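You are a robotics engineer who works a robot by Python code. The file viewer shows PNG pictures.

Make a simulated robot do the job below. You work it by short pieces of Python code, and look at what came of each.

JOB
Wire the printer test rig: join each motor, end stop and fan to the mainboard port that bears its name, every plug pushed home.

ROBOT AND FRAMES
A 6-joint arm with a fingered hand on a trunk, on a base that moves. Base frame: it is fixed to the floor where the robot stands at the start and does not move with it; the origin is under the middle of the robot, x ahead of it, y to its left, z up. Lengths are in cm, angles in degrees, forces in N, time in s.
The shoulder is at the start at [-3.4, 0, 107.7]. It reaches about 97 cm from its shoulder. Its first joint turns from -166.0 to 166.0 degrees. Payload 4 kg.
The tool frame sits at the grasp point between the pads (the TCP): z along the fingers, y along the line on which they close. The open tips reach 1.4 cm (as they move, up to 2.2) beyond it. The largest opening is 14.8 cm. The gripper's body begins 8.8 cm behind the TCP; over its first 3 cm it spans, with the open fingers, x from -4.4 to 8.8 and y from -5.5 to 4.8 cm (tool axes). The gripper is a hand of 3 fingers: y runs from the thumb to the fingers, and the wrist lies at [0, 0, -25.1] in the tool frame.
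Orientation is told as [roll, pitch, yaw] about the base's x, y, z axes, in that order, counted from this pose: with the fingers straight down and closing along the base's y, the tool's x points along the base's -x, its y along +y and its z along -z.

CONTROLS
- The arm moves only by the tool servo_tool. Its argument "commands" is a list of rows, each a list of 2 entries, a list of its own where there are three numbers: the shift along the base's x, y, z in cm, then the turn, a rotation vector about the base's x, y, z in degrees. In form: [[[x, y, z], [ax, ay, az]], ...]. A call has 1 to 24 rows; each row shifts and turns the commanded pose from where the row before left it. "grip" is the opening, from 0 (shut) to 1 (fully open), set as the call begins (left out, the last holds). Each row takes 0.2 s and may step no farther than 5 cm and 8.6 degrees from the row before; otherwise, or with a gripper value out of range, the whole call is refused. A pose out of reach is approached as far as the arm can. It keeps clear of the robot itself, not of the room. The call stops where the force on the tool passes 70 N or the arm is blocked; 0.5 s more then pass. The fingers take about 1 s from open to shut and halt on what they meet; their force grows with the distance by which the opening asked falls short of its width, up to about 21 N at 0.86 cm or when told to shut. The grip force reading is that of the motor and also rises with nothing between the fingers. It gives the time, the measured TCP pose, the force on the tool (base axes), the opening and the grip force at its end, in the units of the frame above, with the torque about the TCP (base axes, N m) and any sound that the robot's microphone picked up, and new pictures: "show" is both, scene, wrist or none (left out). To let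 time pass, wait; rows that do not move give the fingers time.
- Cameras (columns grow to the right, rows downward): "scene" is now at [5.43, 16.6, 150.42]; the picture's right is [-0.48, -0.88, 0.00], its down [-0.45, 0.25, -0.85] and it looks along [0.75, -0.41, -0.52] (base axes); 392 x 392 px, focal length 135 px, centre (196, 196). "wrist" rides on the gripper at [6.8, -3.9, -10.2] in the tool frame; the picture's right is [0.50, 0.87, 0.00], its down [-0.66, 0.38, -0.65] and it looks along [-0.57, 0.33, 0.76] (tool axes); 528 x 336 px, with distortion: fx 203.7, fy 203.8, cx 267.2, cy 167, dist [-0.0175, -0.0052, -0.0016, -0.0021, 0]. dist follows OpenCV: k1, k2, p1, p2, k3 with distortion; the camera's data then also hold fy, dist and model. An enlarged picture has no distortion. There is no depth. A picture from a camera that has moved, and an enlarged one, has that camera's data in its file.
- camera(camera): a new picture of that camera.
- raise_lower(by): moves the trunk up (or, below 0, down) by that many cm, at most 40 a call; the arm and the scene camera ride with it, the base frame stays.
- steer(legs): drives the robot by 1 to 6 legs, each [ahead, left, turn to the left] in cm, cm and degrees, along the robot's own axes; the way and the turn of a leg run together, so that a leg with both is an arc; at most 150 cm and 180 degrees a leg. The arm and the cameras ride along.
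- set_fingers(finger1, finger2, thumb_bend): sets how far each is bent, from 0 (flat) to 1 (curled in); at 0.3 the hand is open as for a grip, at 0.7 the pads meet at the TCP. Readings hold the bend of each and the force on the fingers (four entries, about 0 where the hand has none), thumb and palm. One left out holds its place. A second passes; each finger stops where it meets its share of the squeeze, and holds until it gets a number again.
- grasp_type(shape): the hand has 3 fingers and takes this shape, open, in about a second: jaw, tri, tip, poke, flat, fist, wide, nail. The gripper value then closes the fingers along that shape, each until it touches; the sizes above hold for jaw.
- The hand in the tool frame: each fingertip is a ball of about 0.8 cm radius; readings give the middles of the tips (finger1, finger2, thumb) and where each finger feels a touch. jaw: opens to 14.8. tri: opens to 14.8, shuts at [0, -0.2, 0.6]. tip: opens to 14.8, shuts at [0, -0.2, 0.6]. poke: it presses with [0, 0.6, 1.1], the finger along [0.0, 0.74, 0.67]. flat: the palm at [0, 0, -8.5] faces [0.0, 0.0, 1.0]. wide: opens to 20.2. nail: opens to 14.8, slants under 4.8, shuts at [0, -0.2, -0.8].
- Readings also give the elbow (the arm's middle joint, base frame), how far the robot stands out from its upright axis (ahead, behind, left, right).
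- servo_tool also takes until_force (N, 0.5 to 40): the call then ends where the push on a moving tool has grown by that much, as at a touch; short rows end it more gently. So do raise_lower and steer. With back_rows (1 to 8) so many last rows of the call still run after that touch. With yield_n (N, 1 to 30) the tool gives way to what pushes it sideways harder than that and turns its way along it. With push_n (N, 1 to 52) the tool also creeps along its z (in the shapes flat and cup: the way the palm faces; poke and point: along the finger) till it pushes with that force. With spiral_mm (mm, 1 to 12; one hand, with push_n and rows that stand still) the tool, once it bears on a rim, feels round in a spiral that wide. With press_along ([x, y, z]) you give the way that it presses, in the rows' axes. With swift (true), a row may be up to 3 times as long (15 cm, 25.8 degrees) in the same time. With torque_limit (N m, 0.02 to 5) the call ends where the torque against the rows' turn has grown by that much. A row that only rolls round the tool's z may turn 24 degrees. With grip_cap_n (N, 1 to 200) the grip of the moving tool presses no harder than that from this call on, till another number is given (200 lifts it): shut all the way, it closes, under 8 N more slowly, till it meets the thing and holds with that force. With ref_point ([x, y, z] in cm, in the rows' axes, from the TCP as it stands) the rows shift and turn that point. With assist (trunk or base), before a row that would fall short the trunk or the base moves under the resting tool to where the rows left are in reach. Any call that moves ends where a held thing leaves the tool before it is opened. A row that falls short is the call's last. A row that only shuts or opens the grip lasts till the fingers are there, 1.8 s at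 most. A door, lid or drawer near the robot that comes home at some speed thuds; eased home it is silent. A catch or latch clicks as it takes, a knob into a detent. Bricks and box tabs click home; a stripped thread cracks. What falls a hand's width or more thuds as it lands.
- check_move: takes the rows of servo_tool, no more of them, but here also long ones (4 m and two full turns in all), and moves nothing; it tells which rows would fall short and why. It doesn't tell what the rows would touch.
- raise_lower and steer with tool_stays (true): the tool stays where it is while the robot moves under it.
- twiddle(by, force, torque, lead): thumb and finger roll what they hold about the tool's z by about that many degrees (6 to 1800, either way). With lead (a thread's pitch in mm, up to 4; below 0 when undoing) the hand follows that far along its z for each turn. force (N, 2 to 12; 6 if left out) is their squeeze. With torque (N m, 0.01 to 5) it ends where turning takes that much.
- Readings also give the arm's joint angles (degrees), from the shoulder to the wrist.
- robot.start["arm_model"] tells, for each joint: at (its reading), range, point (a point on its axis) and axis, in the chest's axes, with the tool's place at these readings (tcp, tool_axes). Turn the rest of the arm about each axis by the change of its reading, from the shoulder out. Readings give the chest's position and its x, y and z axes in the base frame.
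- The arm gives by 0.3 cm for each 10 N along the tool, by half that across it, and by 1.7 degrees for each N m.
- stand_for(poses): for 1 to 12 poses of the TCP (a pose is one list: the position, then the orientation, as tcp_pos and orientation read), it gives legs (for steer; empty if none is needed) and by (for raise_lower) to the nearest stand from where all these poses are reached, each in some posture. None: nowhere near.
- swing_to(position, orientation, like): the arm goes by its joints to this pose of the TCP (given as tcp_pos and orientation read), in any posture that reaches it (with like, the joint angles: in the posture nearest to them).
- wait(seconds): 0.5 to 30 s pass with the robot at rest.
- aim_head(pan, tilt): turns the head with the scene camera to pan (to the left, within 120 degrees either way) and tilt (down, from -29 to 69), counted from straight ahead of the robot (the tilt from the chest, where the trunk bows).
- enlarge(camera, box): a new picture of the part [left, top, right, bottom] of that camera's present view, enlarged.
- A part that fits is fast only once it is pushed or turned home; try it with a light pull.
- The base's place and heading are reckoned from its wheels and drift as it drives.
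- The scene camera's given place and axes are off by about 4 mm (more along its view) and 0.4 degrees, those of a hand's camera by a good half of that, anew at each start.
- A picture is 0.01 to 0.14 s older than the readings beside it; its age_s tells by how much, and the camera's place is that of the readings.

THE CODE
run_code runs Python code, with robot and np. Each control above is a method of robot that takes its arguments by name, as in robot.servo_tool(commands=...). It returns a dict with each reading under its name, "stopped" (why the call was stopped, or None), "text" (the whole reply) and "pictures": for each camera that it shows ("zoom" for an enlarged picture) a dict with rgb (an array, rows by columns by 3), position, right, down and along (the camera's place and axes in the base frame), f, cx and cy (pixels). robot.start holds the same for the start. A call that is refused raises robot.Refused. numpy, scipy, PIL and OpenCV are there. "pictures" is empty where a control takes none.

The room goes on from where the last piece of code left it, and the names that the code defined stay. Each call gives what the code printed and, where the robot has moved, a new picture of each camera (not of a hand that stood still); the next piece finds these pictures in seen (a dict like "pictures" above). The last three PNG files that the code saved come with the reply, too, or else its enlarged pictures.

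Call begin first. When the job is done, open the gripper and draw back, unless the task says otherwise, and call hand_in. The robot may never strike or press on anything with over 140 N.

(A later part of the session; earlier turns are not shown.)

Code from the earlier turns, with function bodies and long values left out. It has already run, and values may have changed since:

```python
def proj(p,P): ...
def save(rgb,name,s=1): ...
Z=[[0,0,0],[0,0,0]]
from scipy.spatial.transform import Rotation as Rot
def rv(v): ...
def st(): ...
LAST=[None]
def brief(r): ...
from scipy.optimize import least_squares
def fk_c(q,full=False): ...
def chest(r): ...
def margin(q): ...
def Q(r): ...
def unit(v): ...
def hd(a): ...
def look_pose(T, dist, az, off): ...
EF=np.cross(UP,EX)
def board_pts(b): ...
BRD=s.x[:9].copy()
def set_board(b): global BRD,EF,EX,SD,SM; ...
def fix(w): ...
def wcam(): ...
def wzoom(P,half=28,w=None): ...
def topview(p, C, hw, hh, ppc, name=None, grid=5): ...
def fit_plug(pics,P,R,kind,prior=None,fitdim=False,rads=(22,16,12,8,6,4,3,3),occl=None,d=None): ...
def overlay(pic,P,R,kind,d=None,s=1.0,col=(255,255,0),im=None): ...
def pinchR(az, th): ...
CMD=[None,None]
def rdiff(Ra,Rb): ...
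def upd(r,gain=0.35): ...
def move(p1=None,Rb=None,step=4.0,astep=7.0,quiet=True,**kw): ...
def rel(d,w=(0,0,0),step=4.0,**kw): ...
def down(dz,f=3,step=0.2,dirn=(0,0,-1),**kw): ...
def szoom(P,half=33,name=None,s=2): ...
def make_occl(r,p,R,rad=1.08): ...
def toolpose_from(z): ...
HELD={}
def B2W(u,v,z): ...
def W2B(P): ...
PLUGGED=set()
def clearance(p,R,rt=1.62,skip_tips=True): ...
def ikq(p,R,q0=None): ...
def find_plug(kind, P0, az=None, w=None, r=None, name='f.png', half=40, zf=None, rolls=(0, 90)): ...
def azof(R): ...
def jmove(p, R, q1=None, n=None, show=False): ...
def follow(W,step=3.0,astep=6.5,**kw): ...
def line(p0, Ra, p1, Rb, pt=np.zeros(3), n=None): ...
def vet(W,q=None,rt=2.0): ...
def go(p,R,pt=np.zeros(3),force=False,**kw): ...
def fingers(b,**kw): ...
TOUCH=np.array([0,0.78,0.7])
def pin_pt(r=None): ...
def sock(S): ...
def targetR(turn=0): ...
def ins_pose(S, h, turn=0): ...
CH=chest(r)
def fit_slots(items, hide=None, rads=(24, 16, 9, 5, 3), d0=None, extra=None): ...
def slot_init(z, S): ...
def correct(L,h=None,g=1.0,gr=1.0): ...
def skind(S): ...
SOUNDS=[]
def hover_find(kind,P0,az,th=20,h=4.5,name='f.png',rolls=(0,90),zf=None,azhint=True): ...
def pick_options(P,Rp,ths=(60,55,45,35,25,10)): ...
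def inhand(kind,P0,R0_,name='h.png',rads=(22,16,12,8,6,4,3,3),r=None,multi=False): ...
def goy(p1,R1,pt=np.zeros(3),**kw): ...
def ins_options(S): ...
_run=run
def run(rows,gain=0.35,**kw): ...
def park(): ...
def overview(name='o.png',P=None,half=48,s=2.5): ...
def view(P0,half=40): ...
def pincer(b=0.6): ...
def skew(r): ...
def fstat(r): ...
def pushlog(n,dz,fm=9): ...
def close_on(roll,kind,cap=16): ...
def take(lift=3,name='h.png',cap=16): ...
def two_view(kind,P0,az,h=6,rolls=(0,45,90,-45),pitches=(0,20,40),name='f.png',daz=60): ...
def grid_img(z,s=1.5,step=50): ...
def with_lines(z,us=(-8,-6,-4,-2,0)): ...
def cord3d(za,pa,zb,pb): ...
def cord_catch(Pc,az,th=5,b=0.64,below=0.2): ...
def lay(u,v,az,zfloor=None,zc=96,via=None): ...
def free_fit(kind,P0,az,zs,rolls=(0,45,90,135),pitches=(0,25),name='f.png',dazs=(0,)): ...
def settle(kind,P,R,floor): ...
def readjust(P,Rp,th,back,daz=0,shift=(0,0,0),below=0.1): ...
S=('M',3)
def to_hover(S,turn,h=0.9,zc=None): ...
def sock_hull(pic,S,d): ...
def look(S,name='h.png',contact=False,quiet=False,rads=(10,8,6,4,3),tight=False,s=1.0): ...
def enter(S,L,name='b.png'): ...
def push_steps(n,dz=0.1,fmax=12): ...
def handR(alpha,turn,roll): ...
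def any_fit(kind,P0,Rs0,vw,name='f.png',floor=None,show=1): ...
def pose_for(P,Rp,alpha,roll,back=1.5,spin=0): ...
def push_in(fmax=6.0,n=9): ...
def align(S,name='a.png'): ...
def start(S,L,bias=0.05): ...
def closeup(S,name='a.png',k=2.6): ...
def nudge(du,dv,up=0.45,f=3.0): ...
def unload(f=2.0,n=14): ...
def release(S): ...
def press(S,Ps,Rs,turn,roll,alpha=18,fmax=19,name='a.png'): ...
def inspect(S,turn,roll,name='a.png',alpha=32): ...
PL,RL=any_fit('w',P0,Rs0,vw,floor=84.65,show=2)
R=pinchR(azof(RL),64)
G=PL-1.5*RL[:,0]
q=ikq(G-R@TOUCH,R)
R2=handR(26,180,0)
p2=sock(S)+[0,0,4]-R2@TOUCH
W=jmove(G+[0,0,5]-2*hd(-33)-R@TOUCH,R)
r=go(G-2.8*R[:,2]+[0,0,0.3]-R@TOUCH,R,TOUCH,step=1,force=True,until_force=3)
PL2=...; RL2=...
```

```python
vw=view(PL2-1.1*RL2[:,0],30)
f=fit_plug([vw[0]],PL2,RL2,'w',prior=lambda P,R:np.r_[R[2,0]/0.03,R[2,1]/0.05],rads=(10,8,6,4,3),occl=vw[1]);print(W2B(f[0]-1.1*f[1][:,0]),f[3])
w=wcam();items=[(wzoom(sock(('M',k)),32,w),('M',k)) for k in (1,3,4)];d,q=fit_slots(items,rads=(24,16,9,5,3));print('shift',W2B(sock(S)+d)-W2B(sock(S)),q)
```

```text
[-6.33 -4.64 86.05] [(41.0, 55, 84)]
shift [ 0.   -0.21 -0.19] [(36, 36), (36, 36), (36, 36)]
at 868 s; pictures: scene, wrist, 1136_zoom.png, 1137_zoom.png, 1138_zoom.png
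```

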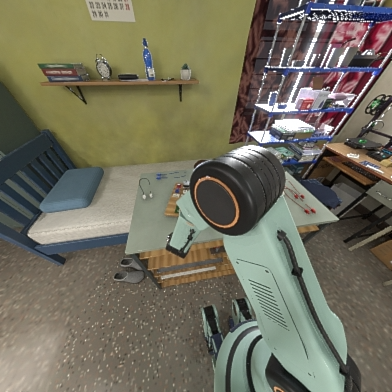

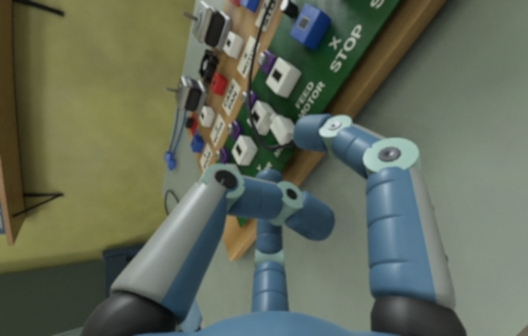

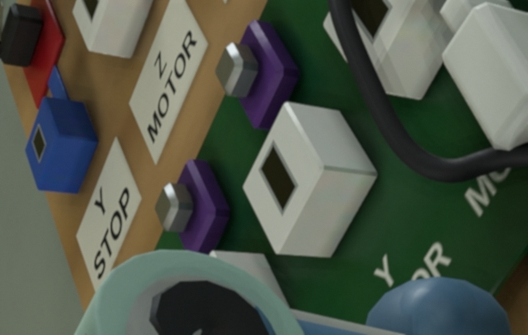

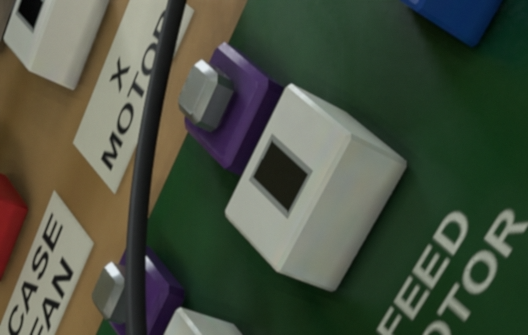

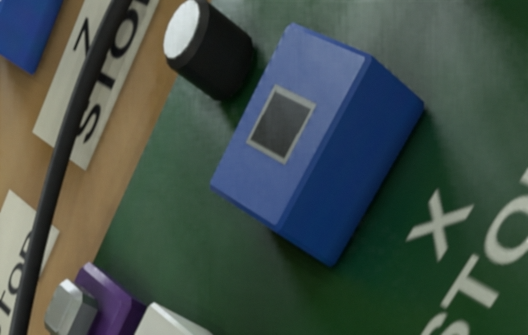

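```python
b=BRD.copy();b[4]-=0.1;b[8]-=0.1;b[1]+=0.1;set_board(b)
RL=RL2;M=B2W(-6.76+0.09,-3.68+0.05,85.30);PL=M+1.1*RL[:,0];G=PL-1.5*RL[:,0]
R=pinchR(azof(RL),64);fingers(0.628)
r=go(G+[0,0,0.7]-0.5*R[:,2]-R@TOUCH,R,TOUCH,step=0.6,force=True,until_force=3)
r=go(G+[0,0,0.6]-R@TOUCH,R,TOUCH,step=0.3,force=True,until_force=3)
r=down(0.7,2.2,0.1);print(CMD[0]+CMD[1]@TOUCH-G,r['contact_force'],r['finger forces'][:2],bool(r['stopped']))
if r['stopped']:rel([0,0,0.12],gain=0)
HELD['plan']=('w',0,26,1.5)
take(lift=3,cap=200)
```

```text
[ 0.02 -0.04  0.3 ] [-0.3, 0.5, 4.2] [2.2, 1.8] True
b 0.671 [[1.07, 0.13, 0.36], [-1.15, 0.17, 0.38]] [9.0, 8.9]
in hand alpha 31.9 off [0.  0.  2.2] pinch in plug [-1.42  0.04  0.42] [(36.0, 44, 97)] N [8.9, 8.9]
skew (-0.04, -0.02)
at 884 s; pictures: scene, wrist, h.png
```

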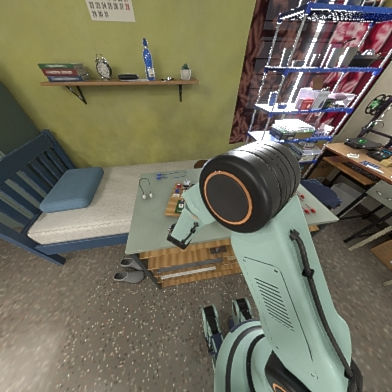

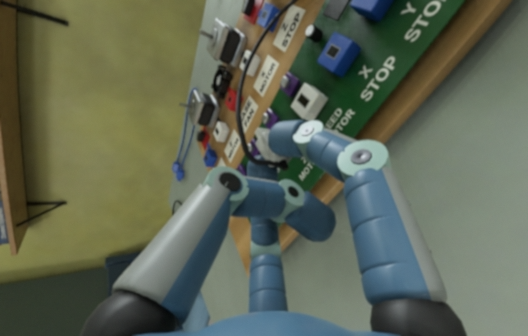

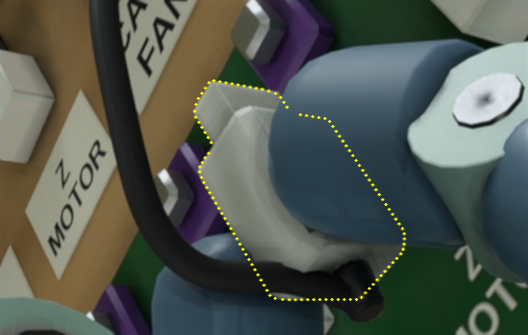

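```python
ins_options(S)
HELD['turn']=180;p,R=ins_pose(S,1.5,180);pin=pin_pt()
W=line(*CMD,CMD[0]+[0,0,2],CMD[1]);W+=line(*W[-1],p+[0,0,2],R,pin);v=vet(W,rt=1.4);print(v)
if v['ok']:
    r=follow(W,step=1.5,astep=5);fstat(r)
    inhand('w',HELD['P'],HELD['R'],'h.png',multi=True)
    p,R=ins_pose(S,1.5,180);r=go(p,R,step=1,astep=3)
    L1=align(S)
```

```text
0 (array([-15.,  19., 113., -65.,  21.,  89.]), 34) (0.94, 6.67) thumb side [ 0.  -0.8]
180 (array([  -3.,   59.,   33.,   11.,  107., -161.]), 8) (0.94, 6.67) thumb side [-0.   0.8]
{'ok': True, 'margin': 3, 'clear': 3.9, 'table': 6.65, 'jump': 8, 'q': array([  -3.,   58.,   30.,   11.,  112., -160.])}
888.4 skew (-0.04, -0.02) [[1.07, 0.13, 0.36], [-1.15, 0.17, 0.38]] [8.6, 8.8] [0.7, 0.7]
in hand alpha 33.4 off [ 0.1 -0.7  4. ] pinch in plug [-1.49  0.01  0.52] [(33.0, 49, 96)] N [8.7, 8.6]
Traceback (most recent call last):
  File "code119", line 8, in <module>
    p,R=ins_pose(S,1.5,180);r=go(p,R,step=1,astep=3)
                              ~~^^^^^^^^^^^^^^^^^^^^
  File "code33", line 35, in go
    if not v['ok'] and not force: raise RuntimeError(str(v))
                                  ^^^^^^^^^^^^^^^^^^^^^^^^^^
RuntimeError: {'ok': False, 'margin': 0, 'clear': 3.22, 'table': 8.7, 'jump': 3, 'q': array([  -3.,   62.,   24.,   11.,  115., -162.])}
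at 889 s; pictures: scene, wrist, h.png
```

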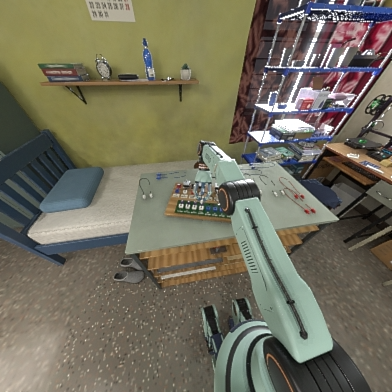

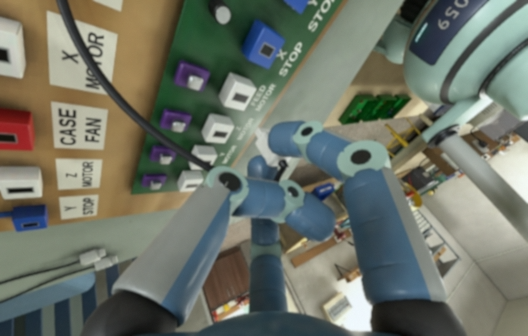

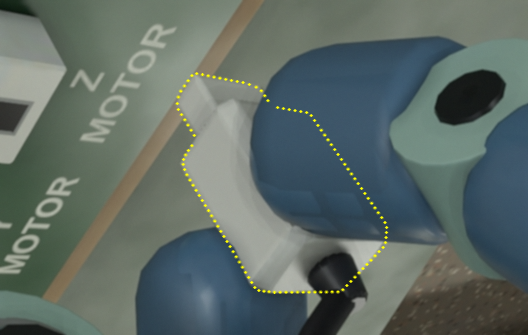

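```python
def trunk(by):
    global CH
    r=robot.raise_lower(by=by,tool_stays=True);CH=chest(r);CMD[0]=None;upd(r);print('chest',CH[0],r['stopped']);return r
r=trunk(8);fstat(r)
p,R=ins_pose(S,1.5,180);r=go(p,R,step=1,astep=3)
inhand('w',HELD['P'],HELD['R'],None,multi=True)
L1=align(S)
```

```text
chest [  9.47  -1.78 112.01] None
890.8 skew (-0.04, -0.02) [[1.07, 0.13, 0.36], [-1.15, 0.17, 0.38]] [8.6, 8.6] [0.7, 0.7]
in hand alpha 31.2 off [ 0.  -2.4  4. ] pinch in plug [-1.45  0.04  0.48] [(21.0, 49, 95)] N [8.5, 8.7]
tip-slot [-0.11 -0.38  1.64] rot [-2.5  1.4 -1. ] alpha 31.1 plug (21.0, 35, 73) slots [(0, 5), (36, 36), (36, 36)] init 0.25 shift [ 0.09 -0.31  0.06]
tip-slot [ 0.09 -0.    0.57] rot [-0.6 -0.2  0.1] alpha 30.7 plug (16.0, 25, 73) slots [(0, 0), (27, 31), (36, 36)] init 0.12 shift [ 0.22 -0.27 -0.11]
at 894 s; pictures: scene, wrist, a.png
```

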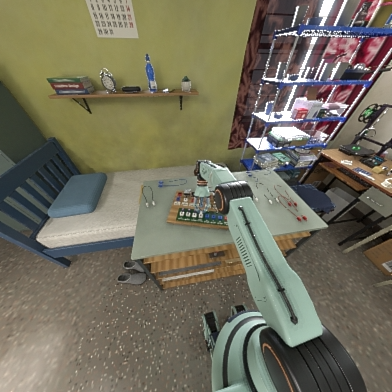

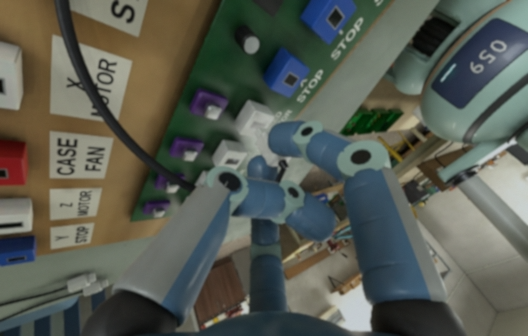

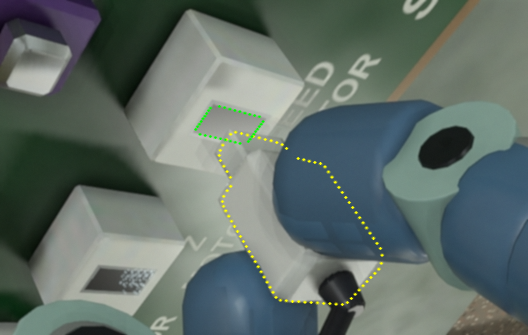

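```python
def start(S,L,bias=0.0,f=3.0):
    tc=unit((wcam()['position']-sock(S))*[1,1,0]);L=dict(L);L['e']=L['e']-bias*tc
    r=correct(L,L['e'][2],g=0.8,gr=0.5);z0=CMD[0][2];h=L['e'][2];zt=r['tcp_pos'][2]
    r=down(max(h-0.05,0.1),2.5,0.08)
    r=push_in(f,8);print('hand went beyond the rim level by %.2f'%(zt-r['tcp_pos'][2]-h))
    return closeup(S)
start(S,L1);
```

```text
push [(88.43, -0.3), (88.38, 0.7), (88.32, 2.2), (88.28, 4.5)] F uv [0. 0.] skew (-0.04, -0.02) [9.7, 10.0]
hand went beyond the rim level by 0.24
at 900 s; pictures: scene, wrist, a.png
```

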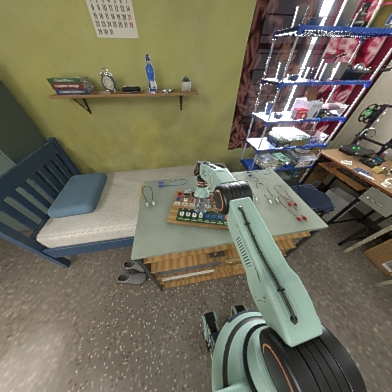

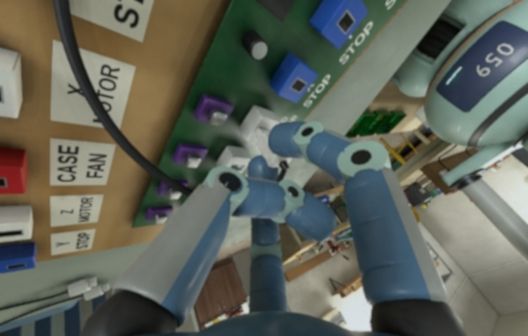

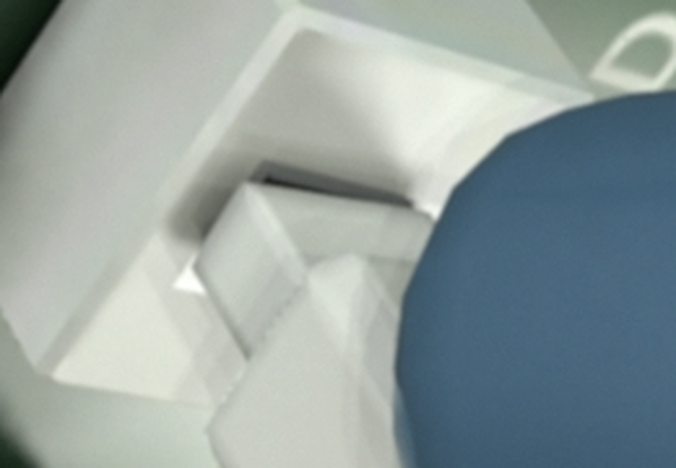

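```python
nudge(0,-0.15);
```

```text
push [(88.39, 0.5), (88.3, 1.4), (88.26, 1.9), (88.04, 2.9), (87.99, 4.4)] F uv [-0.7  0.8] skew (-0.01, 0.06) [9.4, 10.1]
at 907 s; pictures: scene, wrist, a.png
```

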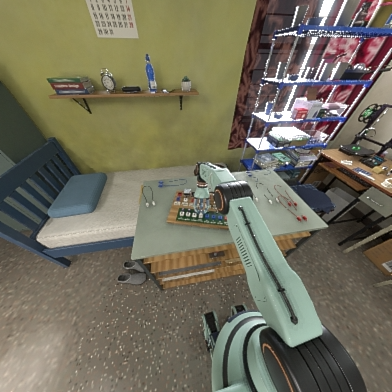

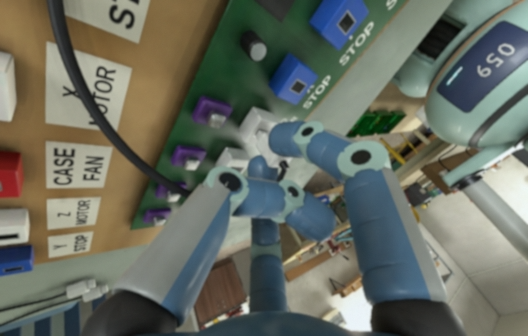

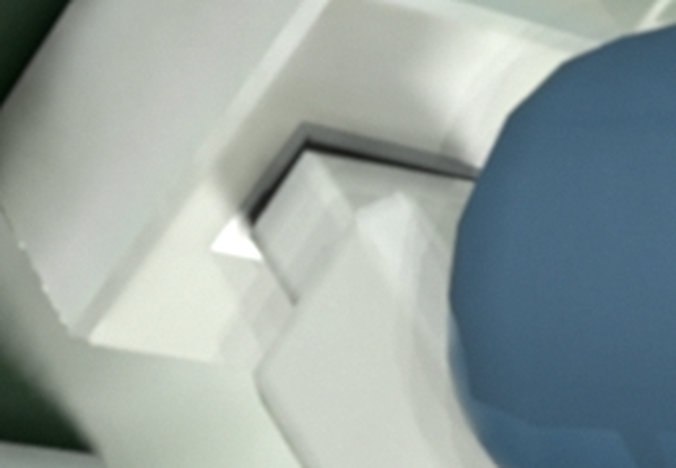

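```python
push_in(8.0,6);closeup(S);
```

```text
push [(88.07, 5.1), (88.04, 5.7), (87.99, 6.5), (87.86, 6.4), (87.79, 8.1)] F uv [-0.5  2.1] skew (0.03, 0.08) [10.6, 11.3]
at 912 s; pictures: scene, wrist, a.png
```

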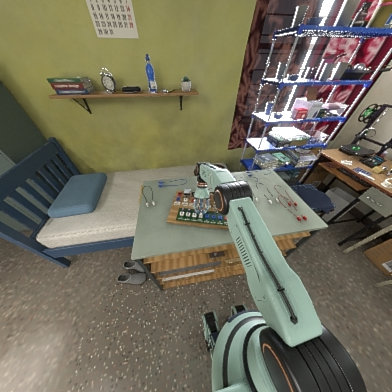

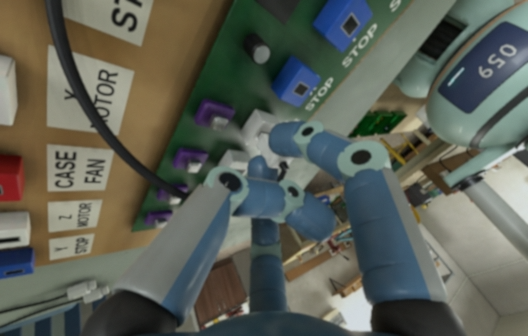

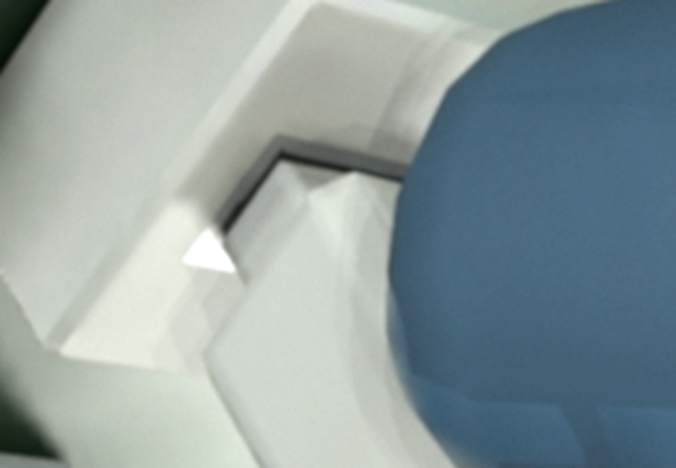

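```python
push_in(13.0,7);closeup(S);
```

```text
push [(87.51, 3.5), (87.5, 2.4), (87.49, 4.8), (87.47, 7.0), (87.1, 3.4)] F uv [-1.   0.9] skew (0.1, 0.06) [8.0, 8.7]
at 917 s; pictures: scene, wrist, a.png
```

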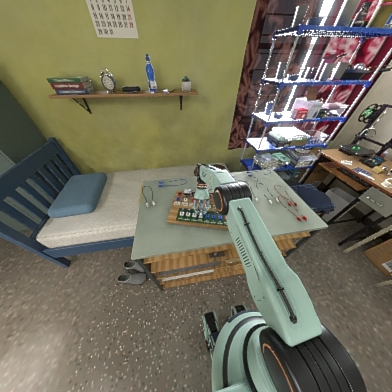

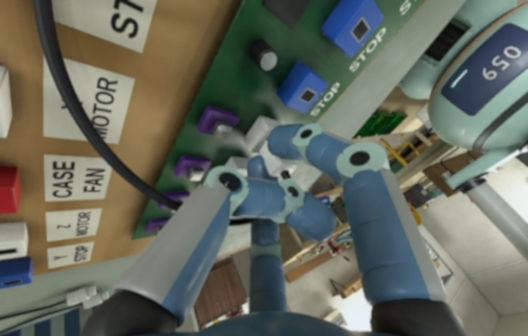

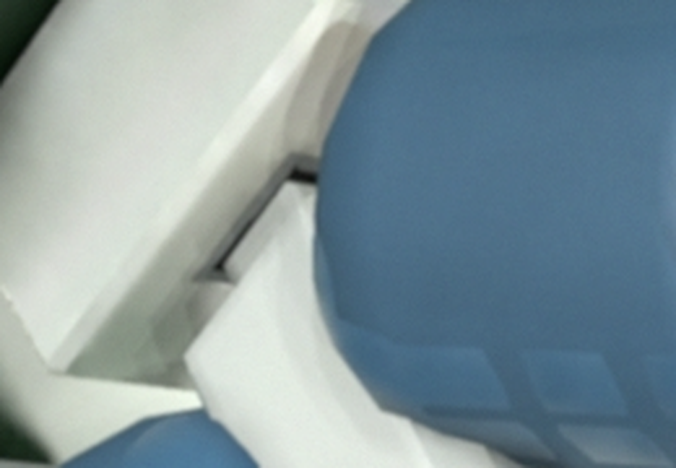

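```python
def release(S):
    HELD['on']=False;unload(2.5)
    r=fingers(0.63 if HELD['roll']==0 else 0.62);upd(r,0);robot.wait(seconds=0.5)
    top=CMD[0]+CMD[1]@HELD['P'];top[2]=sock(S)[2]+2.22+0.4;HELD['top']=top
    return top
def press(S,top,turn,roll,alpha=20,fmax=20,name='b.png',b=None):
    R=handR(alpha,turn,roll);PC=np.array([0,0.52,0.6]);b=b or (0.692 if roll==0 else 0.685)
    a=CMD[0]+CMD[1]@PC
    r=go(np.r_[a[:2],top[2]+1.1]-CMD[1]@PC,CMD[1],PC,step=0.5,force=True,until_force=3)
    r=go(top+[0,0,1.1]-R@PC,R,PC,step=0.4,astep=3,force=True,until_force=3)
    fingers(0.67);r=fingers(b);print(r['fingertips'][:2])
    z=wzoom(top-[0,0,0.9],36);save(z['rgb'],'a.png')
    r=down(1.0,3,0.1);z0=r['tcp_pos'][2];log=[]
    if not r['stopped']: print('no touch on the top');return
    for i in range(16):
        r=_run([[[0,0,-0.15],[0,0,0]],Z,Z],gain=0);F=np.array(r.get('mean force',r['contact_force']));log.append((round(z0-r['tcp_pos'][2],2),round(float(F[2]),1)))
        if F[2]>fmax or z0-r['tcp_pos'][2]>1.1 or np.linalg.norm(F[:2])>9:break
    print(log,'F',F,r['fingertips'][:2])
    unload(4.0);PLUGGED.add(S);r=fingers(0.61);CMD[0]=None;upd(r)
    rel([0,0,0.6],step=0.3)
    inspect(S,turn,roll,name,alpha=min(32,alpha+10))
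    return log
top=release(S);print(W2B(top)-W2B(sock(S)))
press(S,top,180,0);
```

```text
[0.01 0.05 2.62]
[[0.87, 0.49, 0.59], [-0.93, 0.46, 0.62]]
  [ heard: snap ]
[(0.07, 2.3), (0.05, 3.6), (0.21, 1.6), (0.26, 4.3), (0.43, 6.1), (0.54, 7.4), (0.59, 9.6), (0.59, 10.9), (0.74, 12.7), (0.78, 16.7), (1.05, 17.6), (1.54, 18.8)] F [ 1.24 -0.14 18.8 ] [[1.2, 0.37, 0.7], [-1.19, 0.36, 0.75]]
at 944 s; pictures: scene, wrist, a.png, b.png
```

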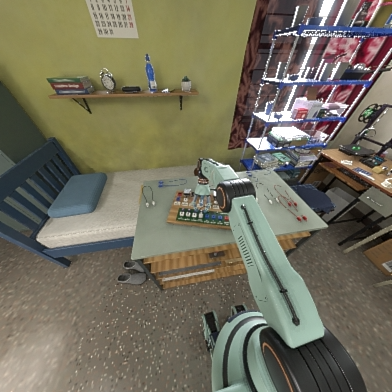

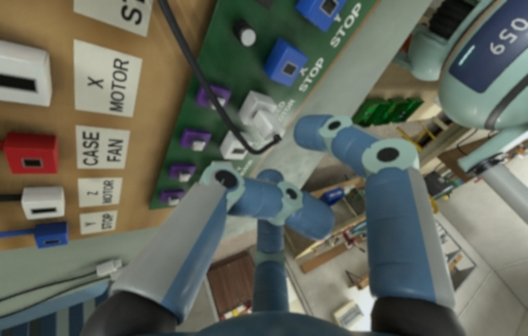

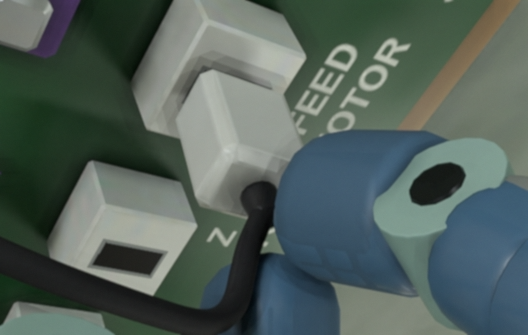

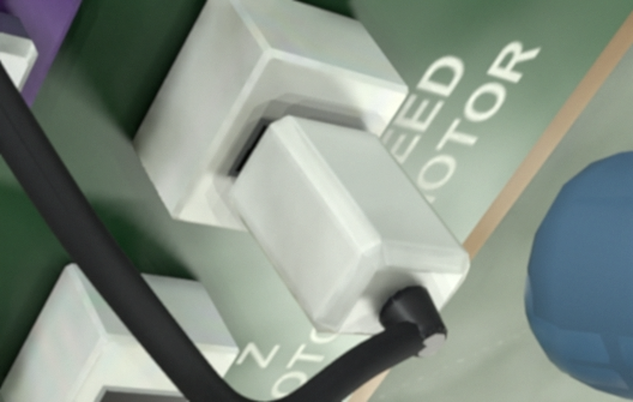

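```python
print(SOUNDS)
def seat2(S,name='h.png',turn=0):
    # fit socket block and plug in one picture: gap under the shoulder
    r=st();w=wcam();kind=skind(S);p,R=toolpose_from(w);z=wzoom(sock(S)+[0,0,0.5],32,w);oc=make_occl(r,p,R);C=sock(S)
    items=[]
    for k in range(9):
        S2=(S[0],k)
        if S2 not in PLUGGED and abs(k-S[1])<=2:
            u,v=proj(w,sock(S2))
            if 20<u<508 and 12<v<324 and not oc(w,sock(S2)[None])[0]:items.append((wzoom(sock(S2),32,w),S2))
    d,q=fit_slots(items,lambda pic,X:oc(pic,X),rads=(24,16,9,5,3));C=C+d;R0_=targetR(turn)
    def occ2(pic,X): return oc(pic,X)|(X[:,2]<C[2]+1.0)
    pr=lambda P,Rp: np.r_[(P-C)[:2]/0.02,rdiff(Rp,R0_)/1.0]
    f=fit_plug([z],C+[0,0,0.05],R0_,kind,prior=pr,rads=(16,10,6,4,3),occl=occ2)
    print(S,'gap %.2f'%(f[0]-C)[2],(f[0]-C)[:2],rdiff(f[1],R0_).round(1),f[3],q)
    im=overlay(z,f[0],f[1],kind,s=1.5)
    save(im,name)
seat2(S,'a.png',180)
```

```text
[(933.4, 'heard: snap')]
('M', 3) gap 0.12 [-0.01 -0.01] [ 0.6 -1.   0.1] [(12.0, 22, 82)] [(36, 36), (34, 36)]
at 944 s; pictures: scene, wrist, a.png
```

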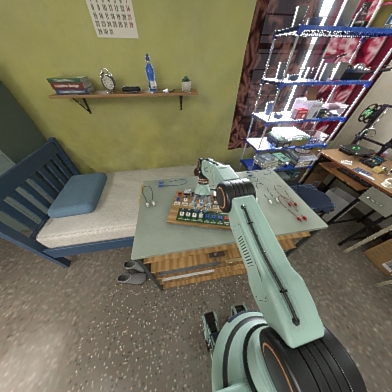

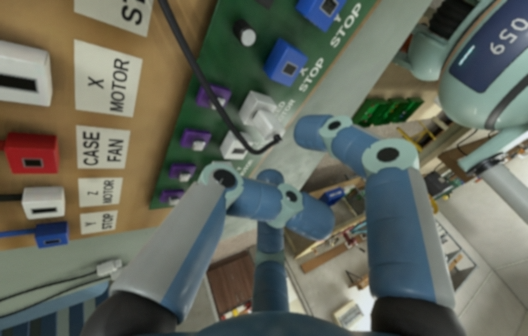

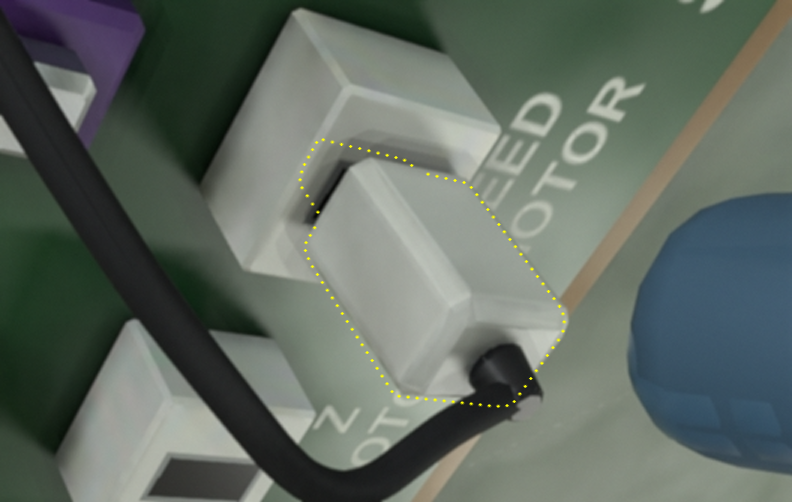

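```python
top2=top.copy();top2[2]=sock(S)[2]+2.22+0.15;top2=top2-0.15*EF
R=handR(20,180,0);PC=np.array([0,0.42,0.6])
r=go(top2+[0,0,1.2]-R@PC,R,PC,step=0.6,astep=3,force=True,until_force=3)
fingers(0.68);r=fingers(0.705);print(r['fingertips'][:2])
r=down(1.0,3,0.1);z0=r['tcp_pos'][2];ims=[]
for i in range(16):
    r=_run([[[0,0,-0.2],[0,0,0]],Z,Z],gain=0);F=np.array(r.get('mean force',r['contact_force']));print(round(z0-r['tcp_pos'][2],2),F.round(1),r['fingertips'][:2])
    if i==0 or F[2]>24:ims.append(wzoom(sock(S)+[0,0,0.3],28)['rgb'])
    if F[2]>24 or z0-r['tcp_pos'][2]>0.8:break
unload(4.0);r=fingers(0.61);CMD[0]=None;upd(r);rel([0,0,0.6],step=0.3)
save(np.hstack(ims),'a.png');inspect(S,180,0,'b.png',30)
```

```text
[[0.79, 0.43, 0.6], [-0.72, 0.41, 0.56]]
0.0 [-0.  -0.8  4.6] [[0.71, 0.38, 0.56], [-0.72, 0.41, 0.56]]
0.13 [ 0.9 -1.4  7.8] [[0.64, 0.5, 0.77], [-0.8, 0.47, 0.71]]
0.16 [-0.2 -0.5 10.3] [[0.78, 0.3, 0.54], [-0.79, 0.41, 0.48]]
0.22 [ 2.4 -1.7 15.4] [[0.68, 0.51, 0.77], [-0.68, 0.53, 0.75]]
0.11 [ 2.2 -1.1 19.5] [[0.78, 0.4, 0.53], [-0.75, 0.39, 0.5]]
0.15 [ 2.6 -1.8 24. ] [[0.75, 0.56, 0.74], [-0.73, 0.49, 0.71]]
0.13 [ 3.4 -0.7 30.7] [[0.75, 0.56, 0.74], [-0.73, 0.49, 0.71]]
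at 969 s; pictures: scene, wrist, a.png, b.png
```

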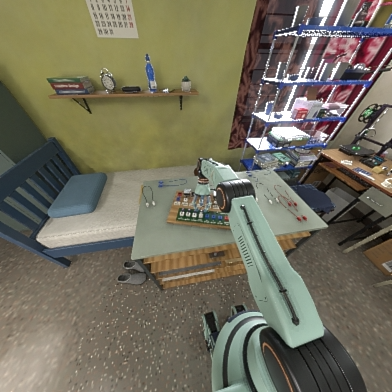

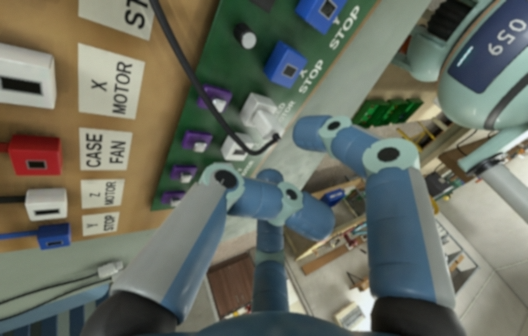

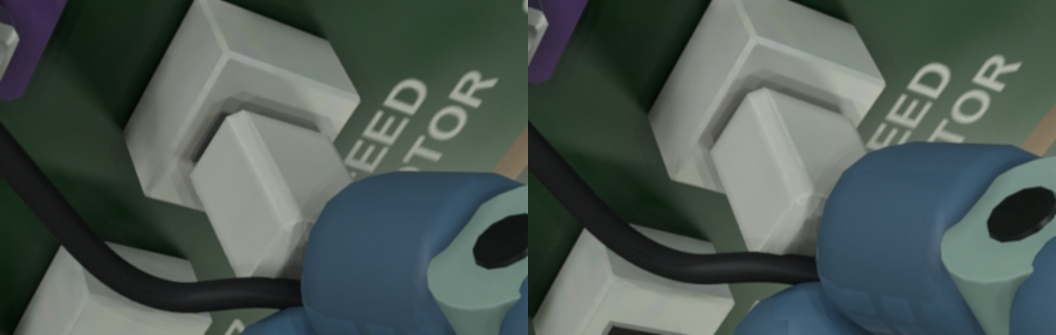

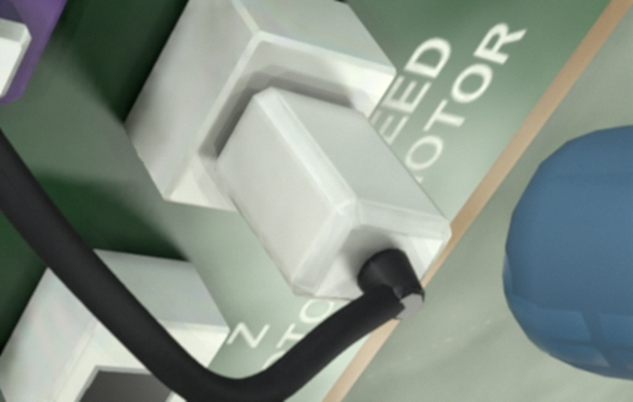

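```python
r=rel([0,0,4],step=1,until_force=4);r=go(CMD[0]+[0,0,8]-3*EF,handR(0,180,0),step=2)
r=park();zo=overview(half=44)
```

```text
at 981 s; pictures: scene, wrist, o.png
```

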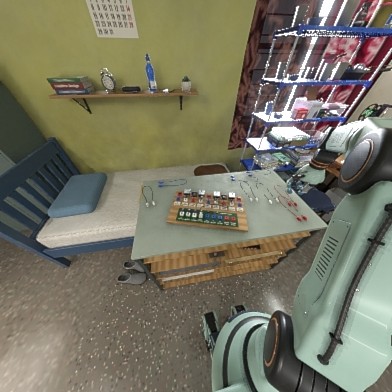

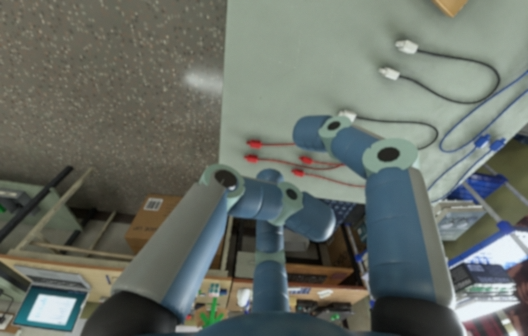

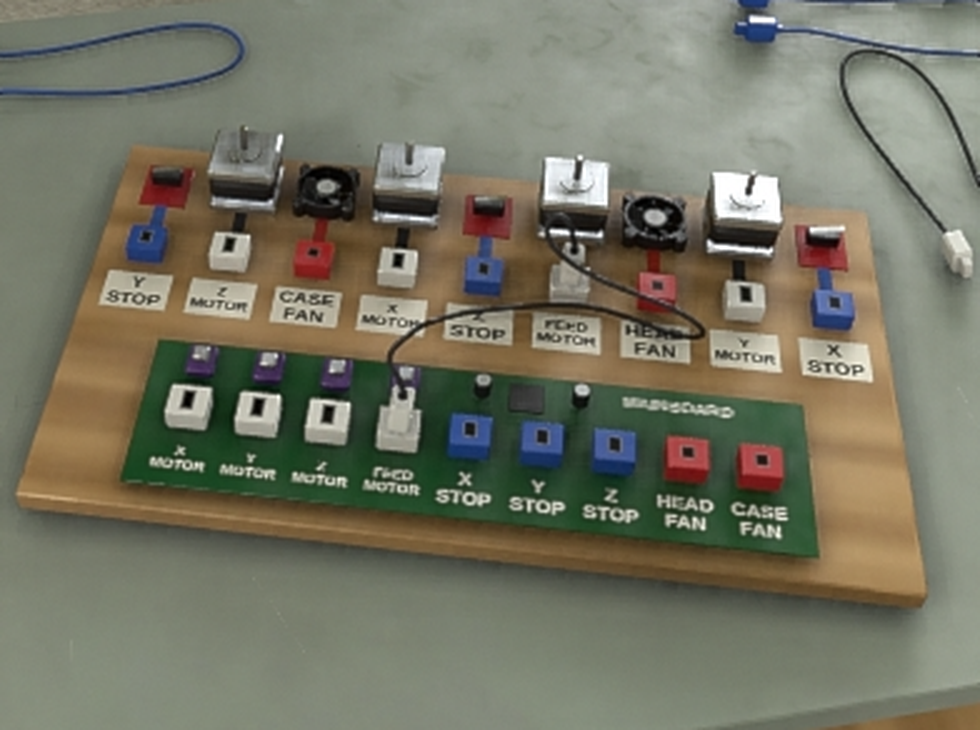

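```python
r=trunk(-5)
p,R=look_pose([58,-63,83],30,-60,32);print(ikq(p,R))
robot.grasp_type(shape='jaw');upd(st());r=goy(p,R)
w=wcam();topview(w,[66,-56,83],26,26,14,'a.png')
save(wzoom([66.5,-67.3,82.6],34,w)['rgb'],'b.png')
def best_theta(P,az,ch=None,zf=0):
    global CH
    old=CH;CH=ch or CH;out=None
    for th in (60,55,50,45,40,35,30,25,20,15,10,0,-10,-20,-30):
        R=pinchR(az,th);p=np.array(P,float)-R@TOUCH;q=ikq(p,R);q2=ikq(p+[0,0,4],R)
        if q is not None and q2 is not None and margin(q)>6 and margin(q2)>4 and min(q[2],q2[2])>14 and clearance(p,R,2.1)[0]>0.6:out=th;break
    CH=old;return out
def shifted(dl,df=0): 
    h=LAST[0]['robot x, y, heading'][2];return (CH[0]+dl*hd(h+90)+df*hd(h),CH[1])
for P,az in (([47.5,-62,83],170),([59,-66.5,83],160),([71.5,-43.8,83],168),([65.5,-56.8,83],165),([94,-44,83],80),([99,-56,83],80)):
    print(P,[best_theta(P,az,shifted(dl,df)) for dl,df in ((0,0),(-25,0),(-25,5),(-40,5))])
```

```text
chest [  8.55  -1.57 106.81] None
None
[47.5, -62, 83] [0, 45, 55, 60]
[59, -66.5, 83] [-30, 15, 25, 35]
[71.5, -43.8, 83] [-10, 10, 25, 25]
[65.5, -56.8, 83] [-20, 15, 25, 30]
[94, -44, 83] [None, None, None, None]
[99, -56, 83] [None, None, None, None]
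at 986 s; pictures: scene, wrist, a.png, b.png
```

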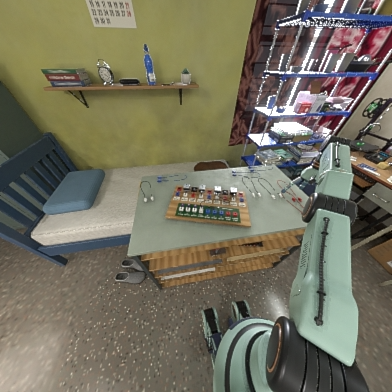

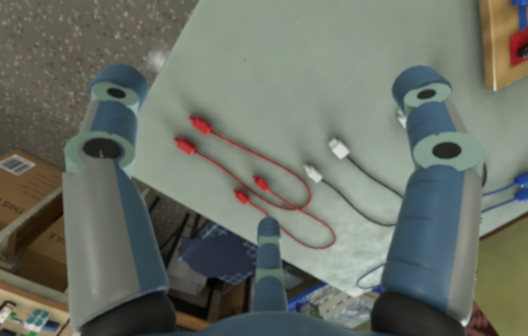

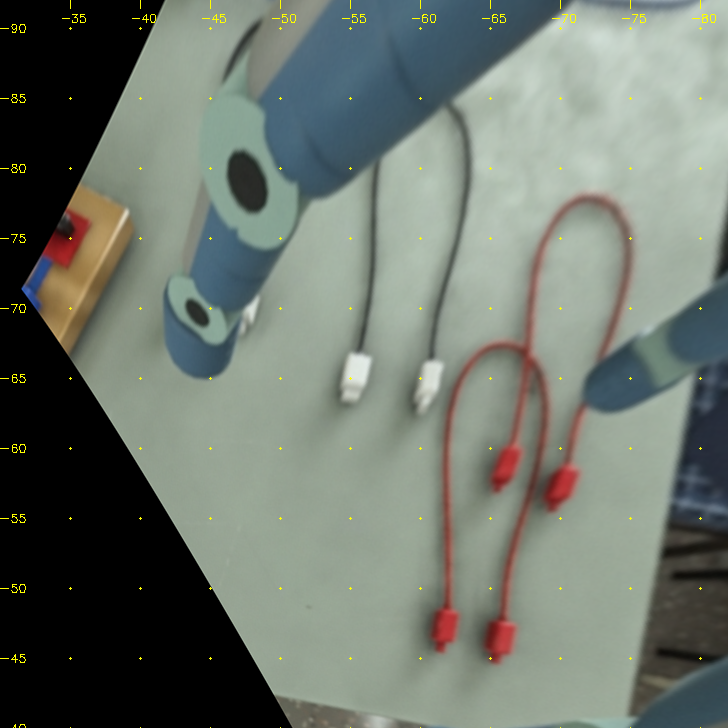

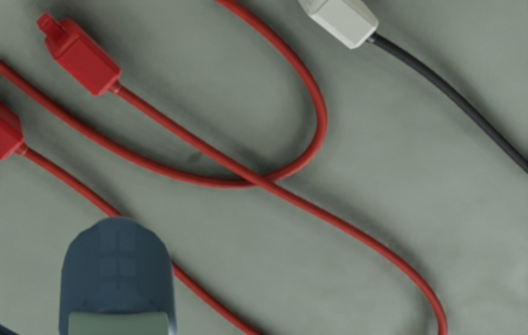

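```python
def drive(ahead,left):
    global CH
    r=robot.steer(legs=[l for l in ([min(ahead,0),0,0],[0,left,0],[max(ahead,0),0,0]) if any(l)]);CH=chest(r);CMD[0]=None;upd(r);print(r['robot x, y, heading'],r['stopped'],r['stands out']);return r
def relocalize(views):
    obs=[]
    for T,az in views:
        p,R=look_pose(T,25,az,24);goy(p,R);r=st();w=wcam();oc=make_occl(r,*toolpose_from(w))
        for row in 'MD':
            for k in range(9):
                S2=(row,k);u,v=proj(w,sock(S2))
                if S2 in PLUGGED or not(70<u<460 and 30<v<260) or oc(w,sock(S2)[None])[0]:continue
                z=wzoom(sock(S2),30,w);d0,sc=slot_init(z,S2)
                if sc<0.8:continue
                d,q=fit_slots([(z,S2)],rads=(9,5,3),d0=d0,extra=lambda x:np.array([x[2]/0.002]))
                if q[0][0]>28:obs.append((S2,sock(S2)+d))
    idx=[k+(9 if row=='D' else 0) for (row,k),_ in obs];X=np.array([x for _,x in obs])
    s=least_squares(lambda x:(board_pts(np.r_[x,BRD[3:]])[idx,:2]-X[:,:2]).ravel()/0.1,BRD[:3],loss='soft_l1')
    print(len(obs),'board change',s.x-BRD[:3],'rms',0.1*np.std(s.fun));set_board(np.r_[s.x,BRD[3:]])
r=goy([55,-15,108],pinchR(170,0))
r=drive(3,-28)
relocalize([(B2W(10,6,85),-20),(B2W(8,6,85),-80)])
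```

```text
Traceback (most recent call last):
  File "code130", line 20, in <module>
    r=goy([55,-15,108],pinchR(170,0))
  File "code53", line 19, in goy
    if not v['ok']:raise RuntimeError(str(v))
                   ^^^^^^^^^^^^^^^^^^^^^^^^^^
RuntimeError: {'ok': False, 'margin': -77, 'clear': 17.58, 'table': 9.0, 'jump': 14, 'q': array([  7.,  85., -75.,   4., 160.,  -4.])}
at 986 s; pictures: none, as the robot has not moved
```

```python
print(Q(st()))
def ik(p,R,ch,q0,it=40):
    pc=ch[1].T@(np.array(p)-ch[0]);Rc=ch[1].T@R;q=np.array(q0,float);q[2]=max(q[2],25)
    for k in range(it):
        a,B,pts,axs=fk_c(q,True)
        e=np.r_[pc-a,20*Rot.from_matrix(Rc@B.T).as_rotvec()]
        if np.linalg.norm(e)<0.01:break
        J=np.vstack([np.cross(axs,a-pts).T,20*axs.T])
        dq=np.degrees(np.linalg.solve(J.T@J+0.3*np.eye(6),J.T@e))
        q+=dq*min(1,20/np.abs(dq).max());q[2]=max(q[2],0)
    return q,np.linalg.norm(e)
r=rel([-5,6,0],step=1.5);brief(r)
r=goy([55,-15,108],pinchR(170,0))
r=drive(3,-28)
relocalize([(B2W(10,6,85),-20),(B2W(8,6,85),-80)])
```

```text
[ 44.   65.3  10.5   8.2 105.9 -52.7]
tcp [48.06, -48.6, 97.17] o [-4.2, 7.6, -90.2] F [0.9, 0.6, -0.2] w 14.76 gf 0.0 J [44.5, 37.8, 0.0, 65.0, 8.0, 79.1, -56.9] stop None
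[12.99, -30.36, -9.7] None [46.7, 30.5, 34.7, 26.0]
16 board change [-0.21  0.03  0.  ] rms 0.04394945144317416
at 1001 s; pictures: scene, wrist, 1324_zoom.png, 1325_zoom.png, 1326_zoom.png
```

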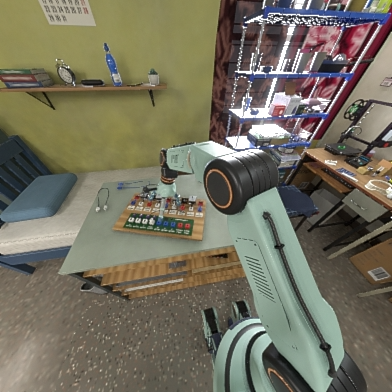

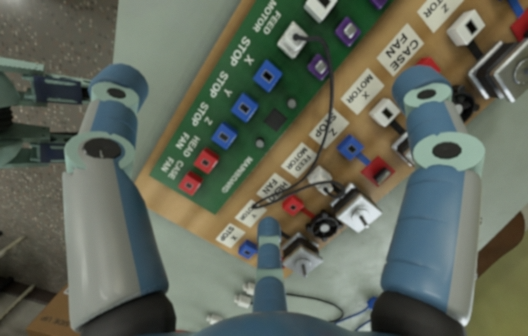

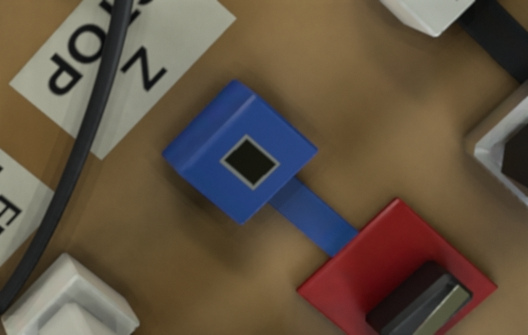

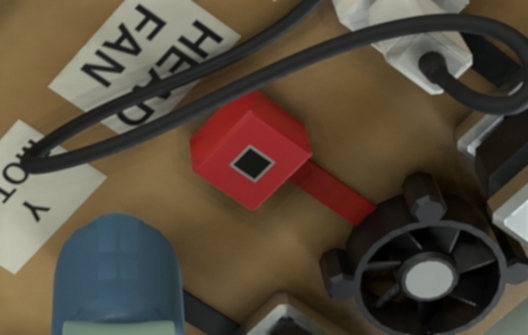

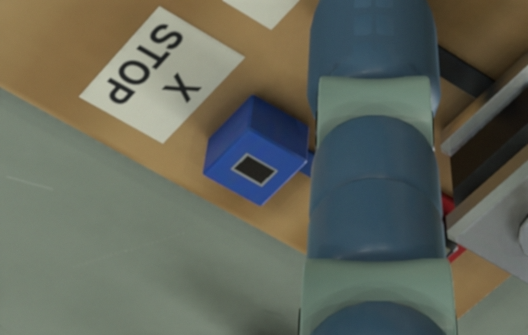

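```python
r=goy([52,-55,100],pinchR(165,0));pincer()
print(best_theta([59,-66.5,83],160))
PA,RA=hover_find('r',[58.6,-66.3,83],160,12,rolls=(0,90),name='a.png')
pick_options(PA,RA,(30,25,20))
```

```text
25
plug mid [ 58.36 -65.65  83.26] az 160.5 pitch 1.0 roll 19.0 [(52.0, 60, 60)]
30 None (24.52, 1.61)
25 (array([ 24.,  64.,  36.,  -2.,  96., -15.]), 19) (24.7, 1.75)
20 (array([ 25.,  57.,  48.,  -1.,  85., -15.]), 30) (24.83, 1.88)
at 1012 s; pictures: scene, wrist, a.png
```

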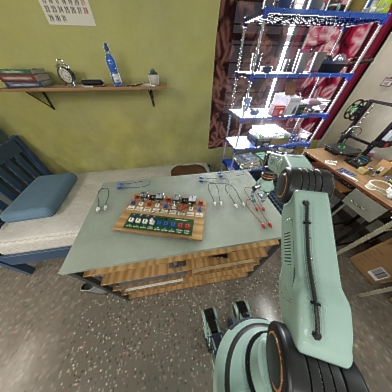

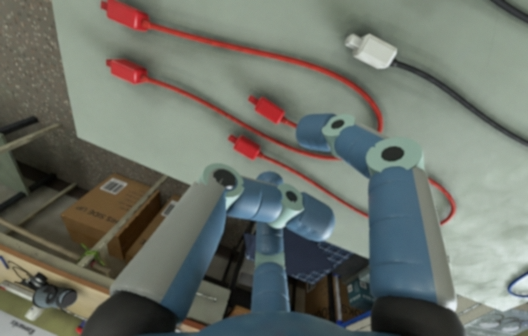

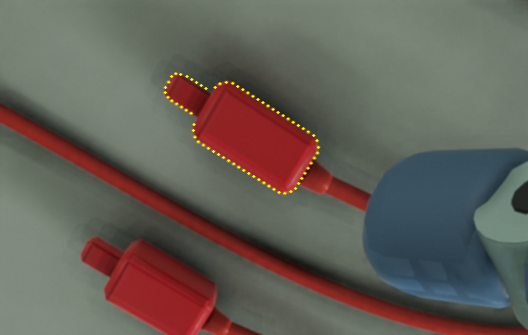

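```python
def rollof(Rp):
    ro=np.degrees(np.arctan2(Rp[2,1],Rp[2,2]));k=0 if abs(Rp[2,2])>abs(Rp[2,1]) else 90;return k,(ro-k+90)%180-90
def approach(kind,P,Rp,th,back=1.6,zf=None,relook=False,fname=None,off=0.0,below=0.2,gap=0.02,side=0,smax=10):
    if relook:
        az=azof(Rp);R=pinchR(az,th);G=P-back*Rp[:,0];fingers(0.605)
        goy(G+[0,0,2.0]-2.0*R[:,2]-R@TOUCH,R,TOUCH)
        P,Rp=find_plug(kind,P-1.1*Rp[:,0],az,name=fname,rolls=(rollof(Rp)[0],),zf=zf)
    az=azof(Rp);roll,dr=rollof(Rp);sp=np.clip(0.7*dr,-smax,smax)
    R=rv(hd(az)*sp)@pinchR(az,th);G=P-back*Rp[:,0]
    fingers(0.615)
    if not relook: goy(G+[0,0,4]-R@TOUCH,R,TOUCH)
    G=G+off*Rp[:,2 if roll==0 else 1]+side*R[:,0]
    r=go(G+[0,0,1.9]-R@TOUCH,R,TOUCH,step=1.5,force=True)
    bc=0.651 if roll==0 else 0.64
    fingers(bc-gap)
    r=move(G+[0,0,1.0]-R@TOUCH,R,step=0.5,until_force=3)
    if not r['stopped']: r=down(1.0+below,2.4,0.1)
    if r['stopped']:
      for i in range(4):
        r=run([[[0,0,0.05],[0,0,0]],Z,Z,Z],gain=0)
        if r['mean force'][2]<0.7 and max(r['finger forces'][:2])<0.3:break
    tp=CMD[0]+CMD[1]@TOUCH;print('touch-G',tp-G,'z',tp[2].round(2))
    HELD['plan']=(kind,roll,90-th+np.degrees(np.arcsin(Rp[2,0])),back)
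    return (tp-G)[2]
dz=approach('r',PA,RA,24,back=1.62,relook=True)
if dz<0.4: take(cap=16,lift=3)
```

```text
plug mid [ 58.47 -65.7   83.25] az 160.4 pitch 0.2 roll 23.0 [(48.0, 49, 57)]
touch-G [0.04 0.09 0.15] z 83.4
b 0.670 [[1.12, 0.32, 0.58], [-1.12, 0.41, 0.49]] [6.2, 6.2]
in hand alpha 70.1 off [ 0.1 -5.7  3.1] pinch in plug [-1.72  0.13  0.2 ] [(60.0, 70, 104)] N [6.2, 6.2]
skew (-0.09, 0.09)
at 1034 s; pictures: scene, wrist, h.png
```

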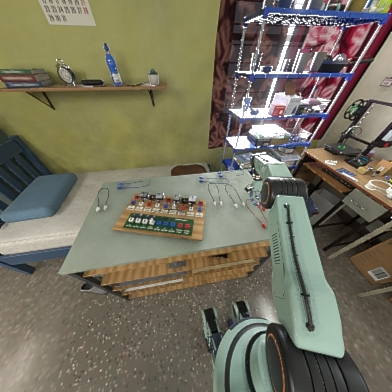

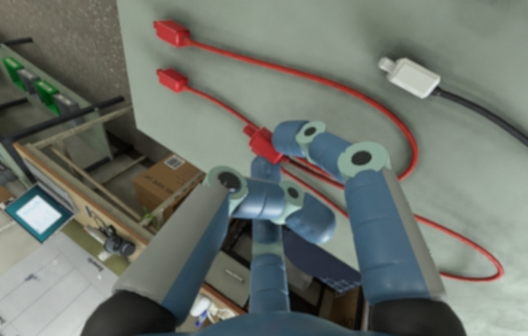

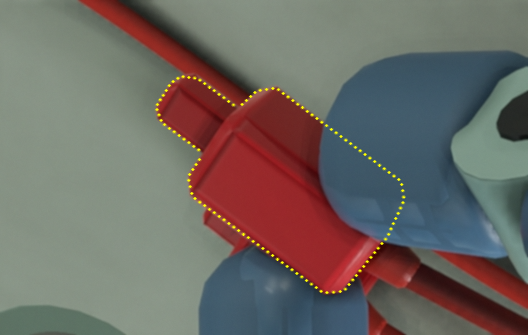

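```python
pin=pin_pt()
def goto_pin(P,az,th,**kw):
    R=pinchR(az,th);kw.setdefault('step',2.0);kw.setdefault('astep',4);return goy(np.array(P,float)-R@pin_pt(),R,pin_pt(),**kw)
goto_pin([57,-66,93],160,5)
goto_pin([55,-65,122],160,-25)
z=szoom([57,-62,100],50,'a.png');fstat(LAST[0])
```

```text
1039.6 skew (-0.05, 0.17) [[1.19, 0.36, 0.66], [-1.12, 0.41, 0.49]] [6.2, 6.2] [0.68, 0.68]
at 1040 s; pictures: scene, wrist, a.png
```

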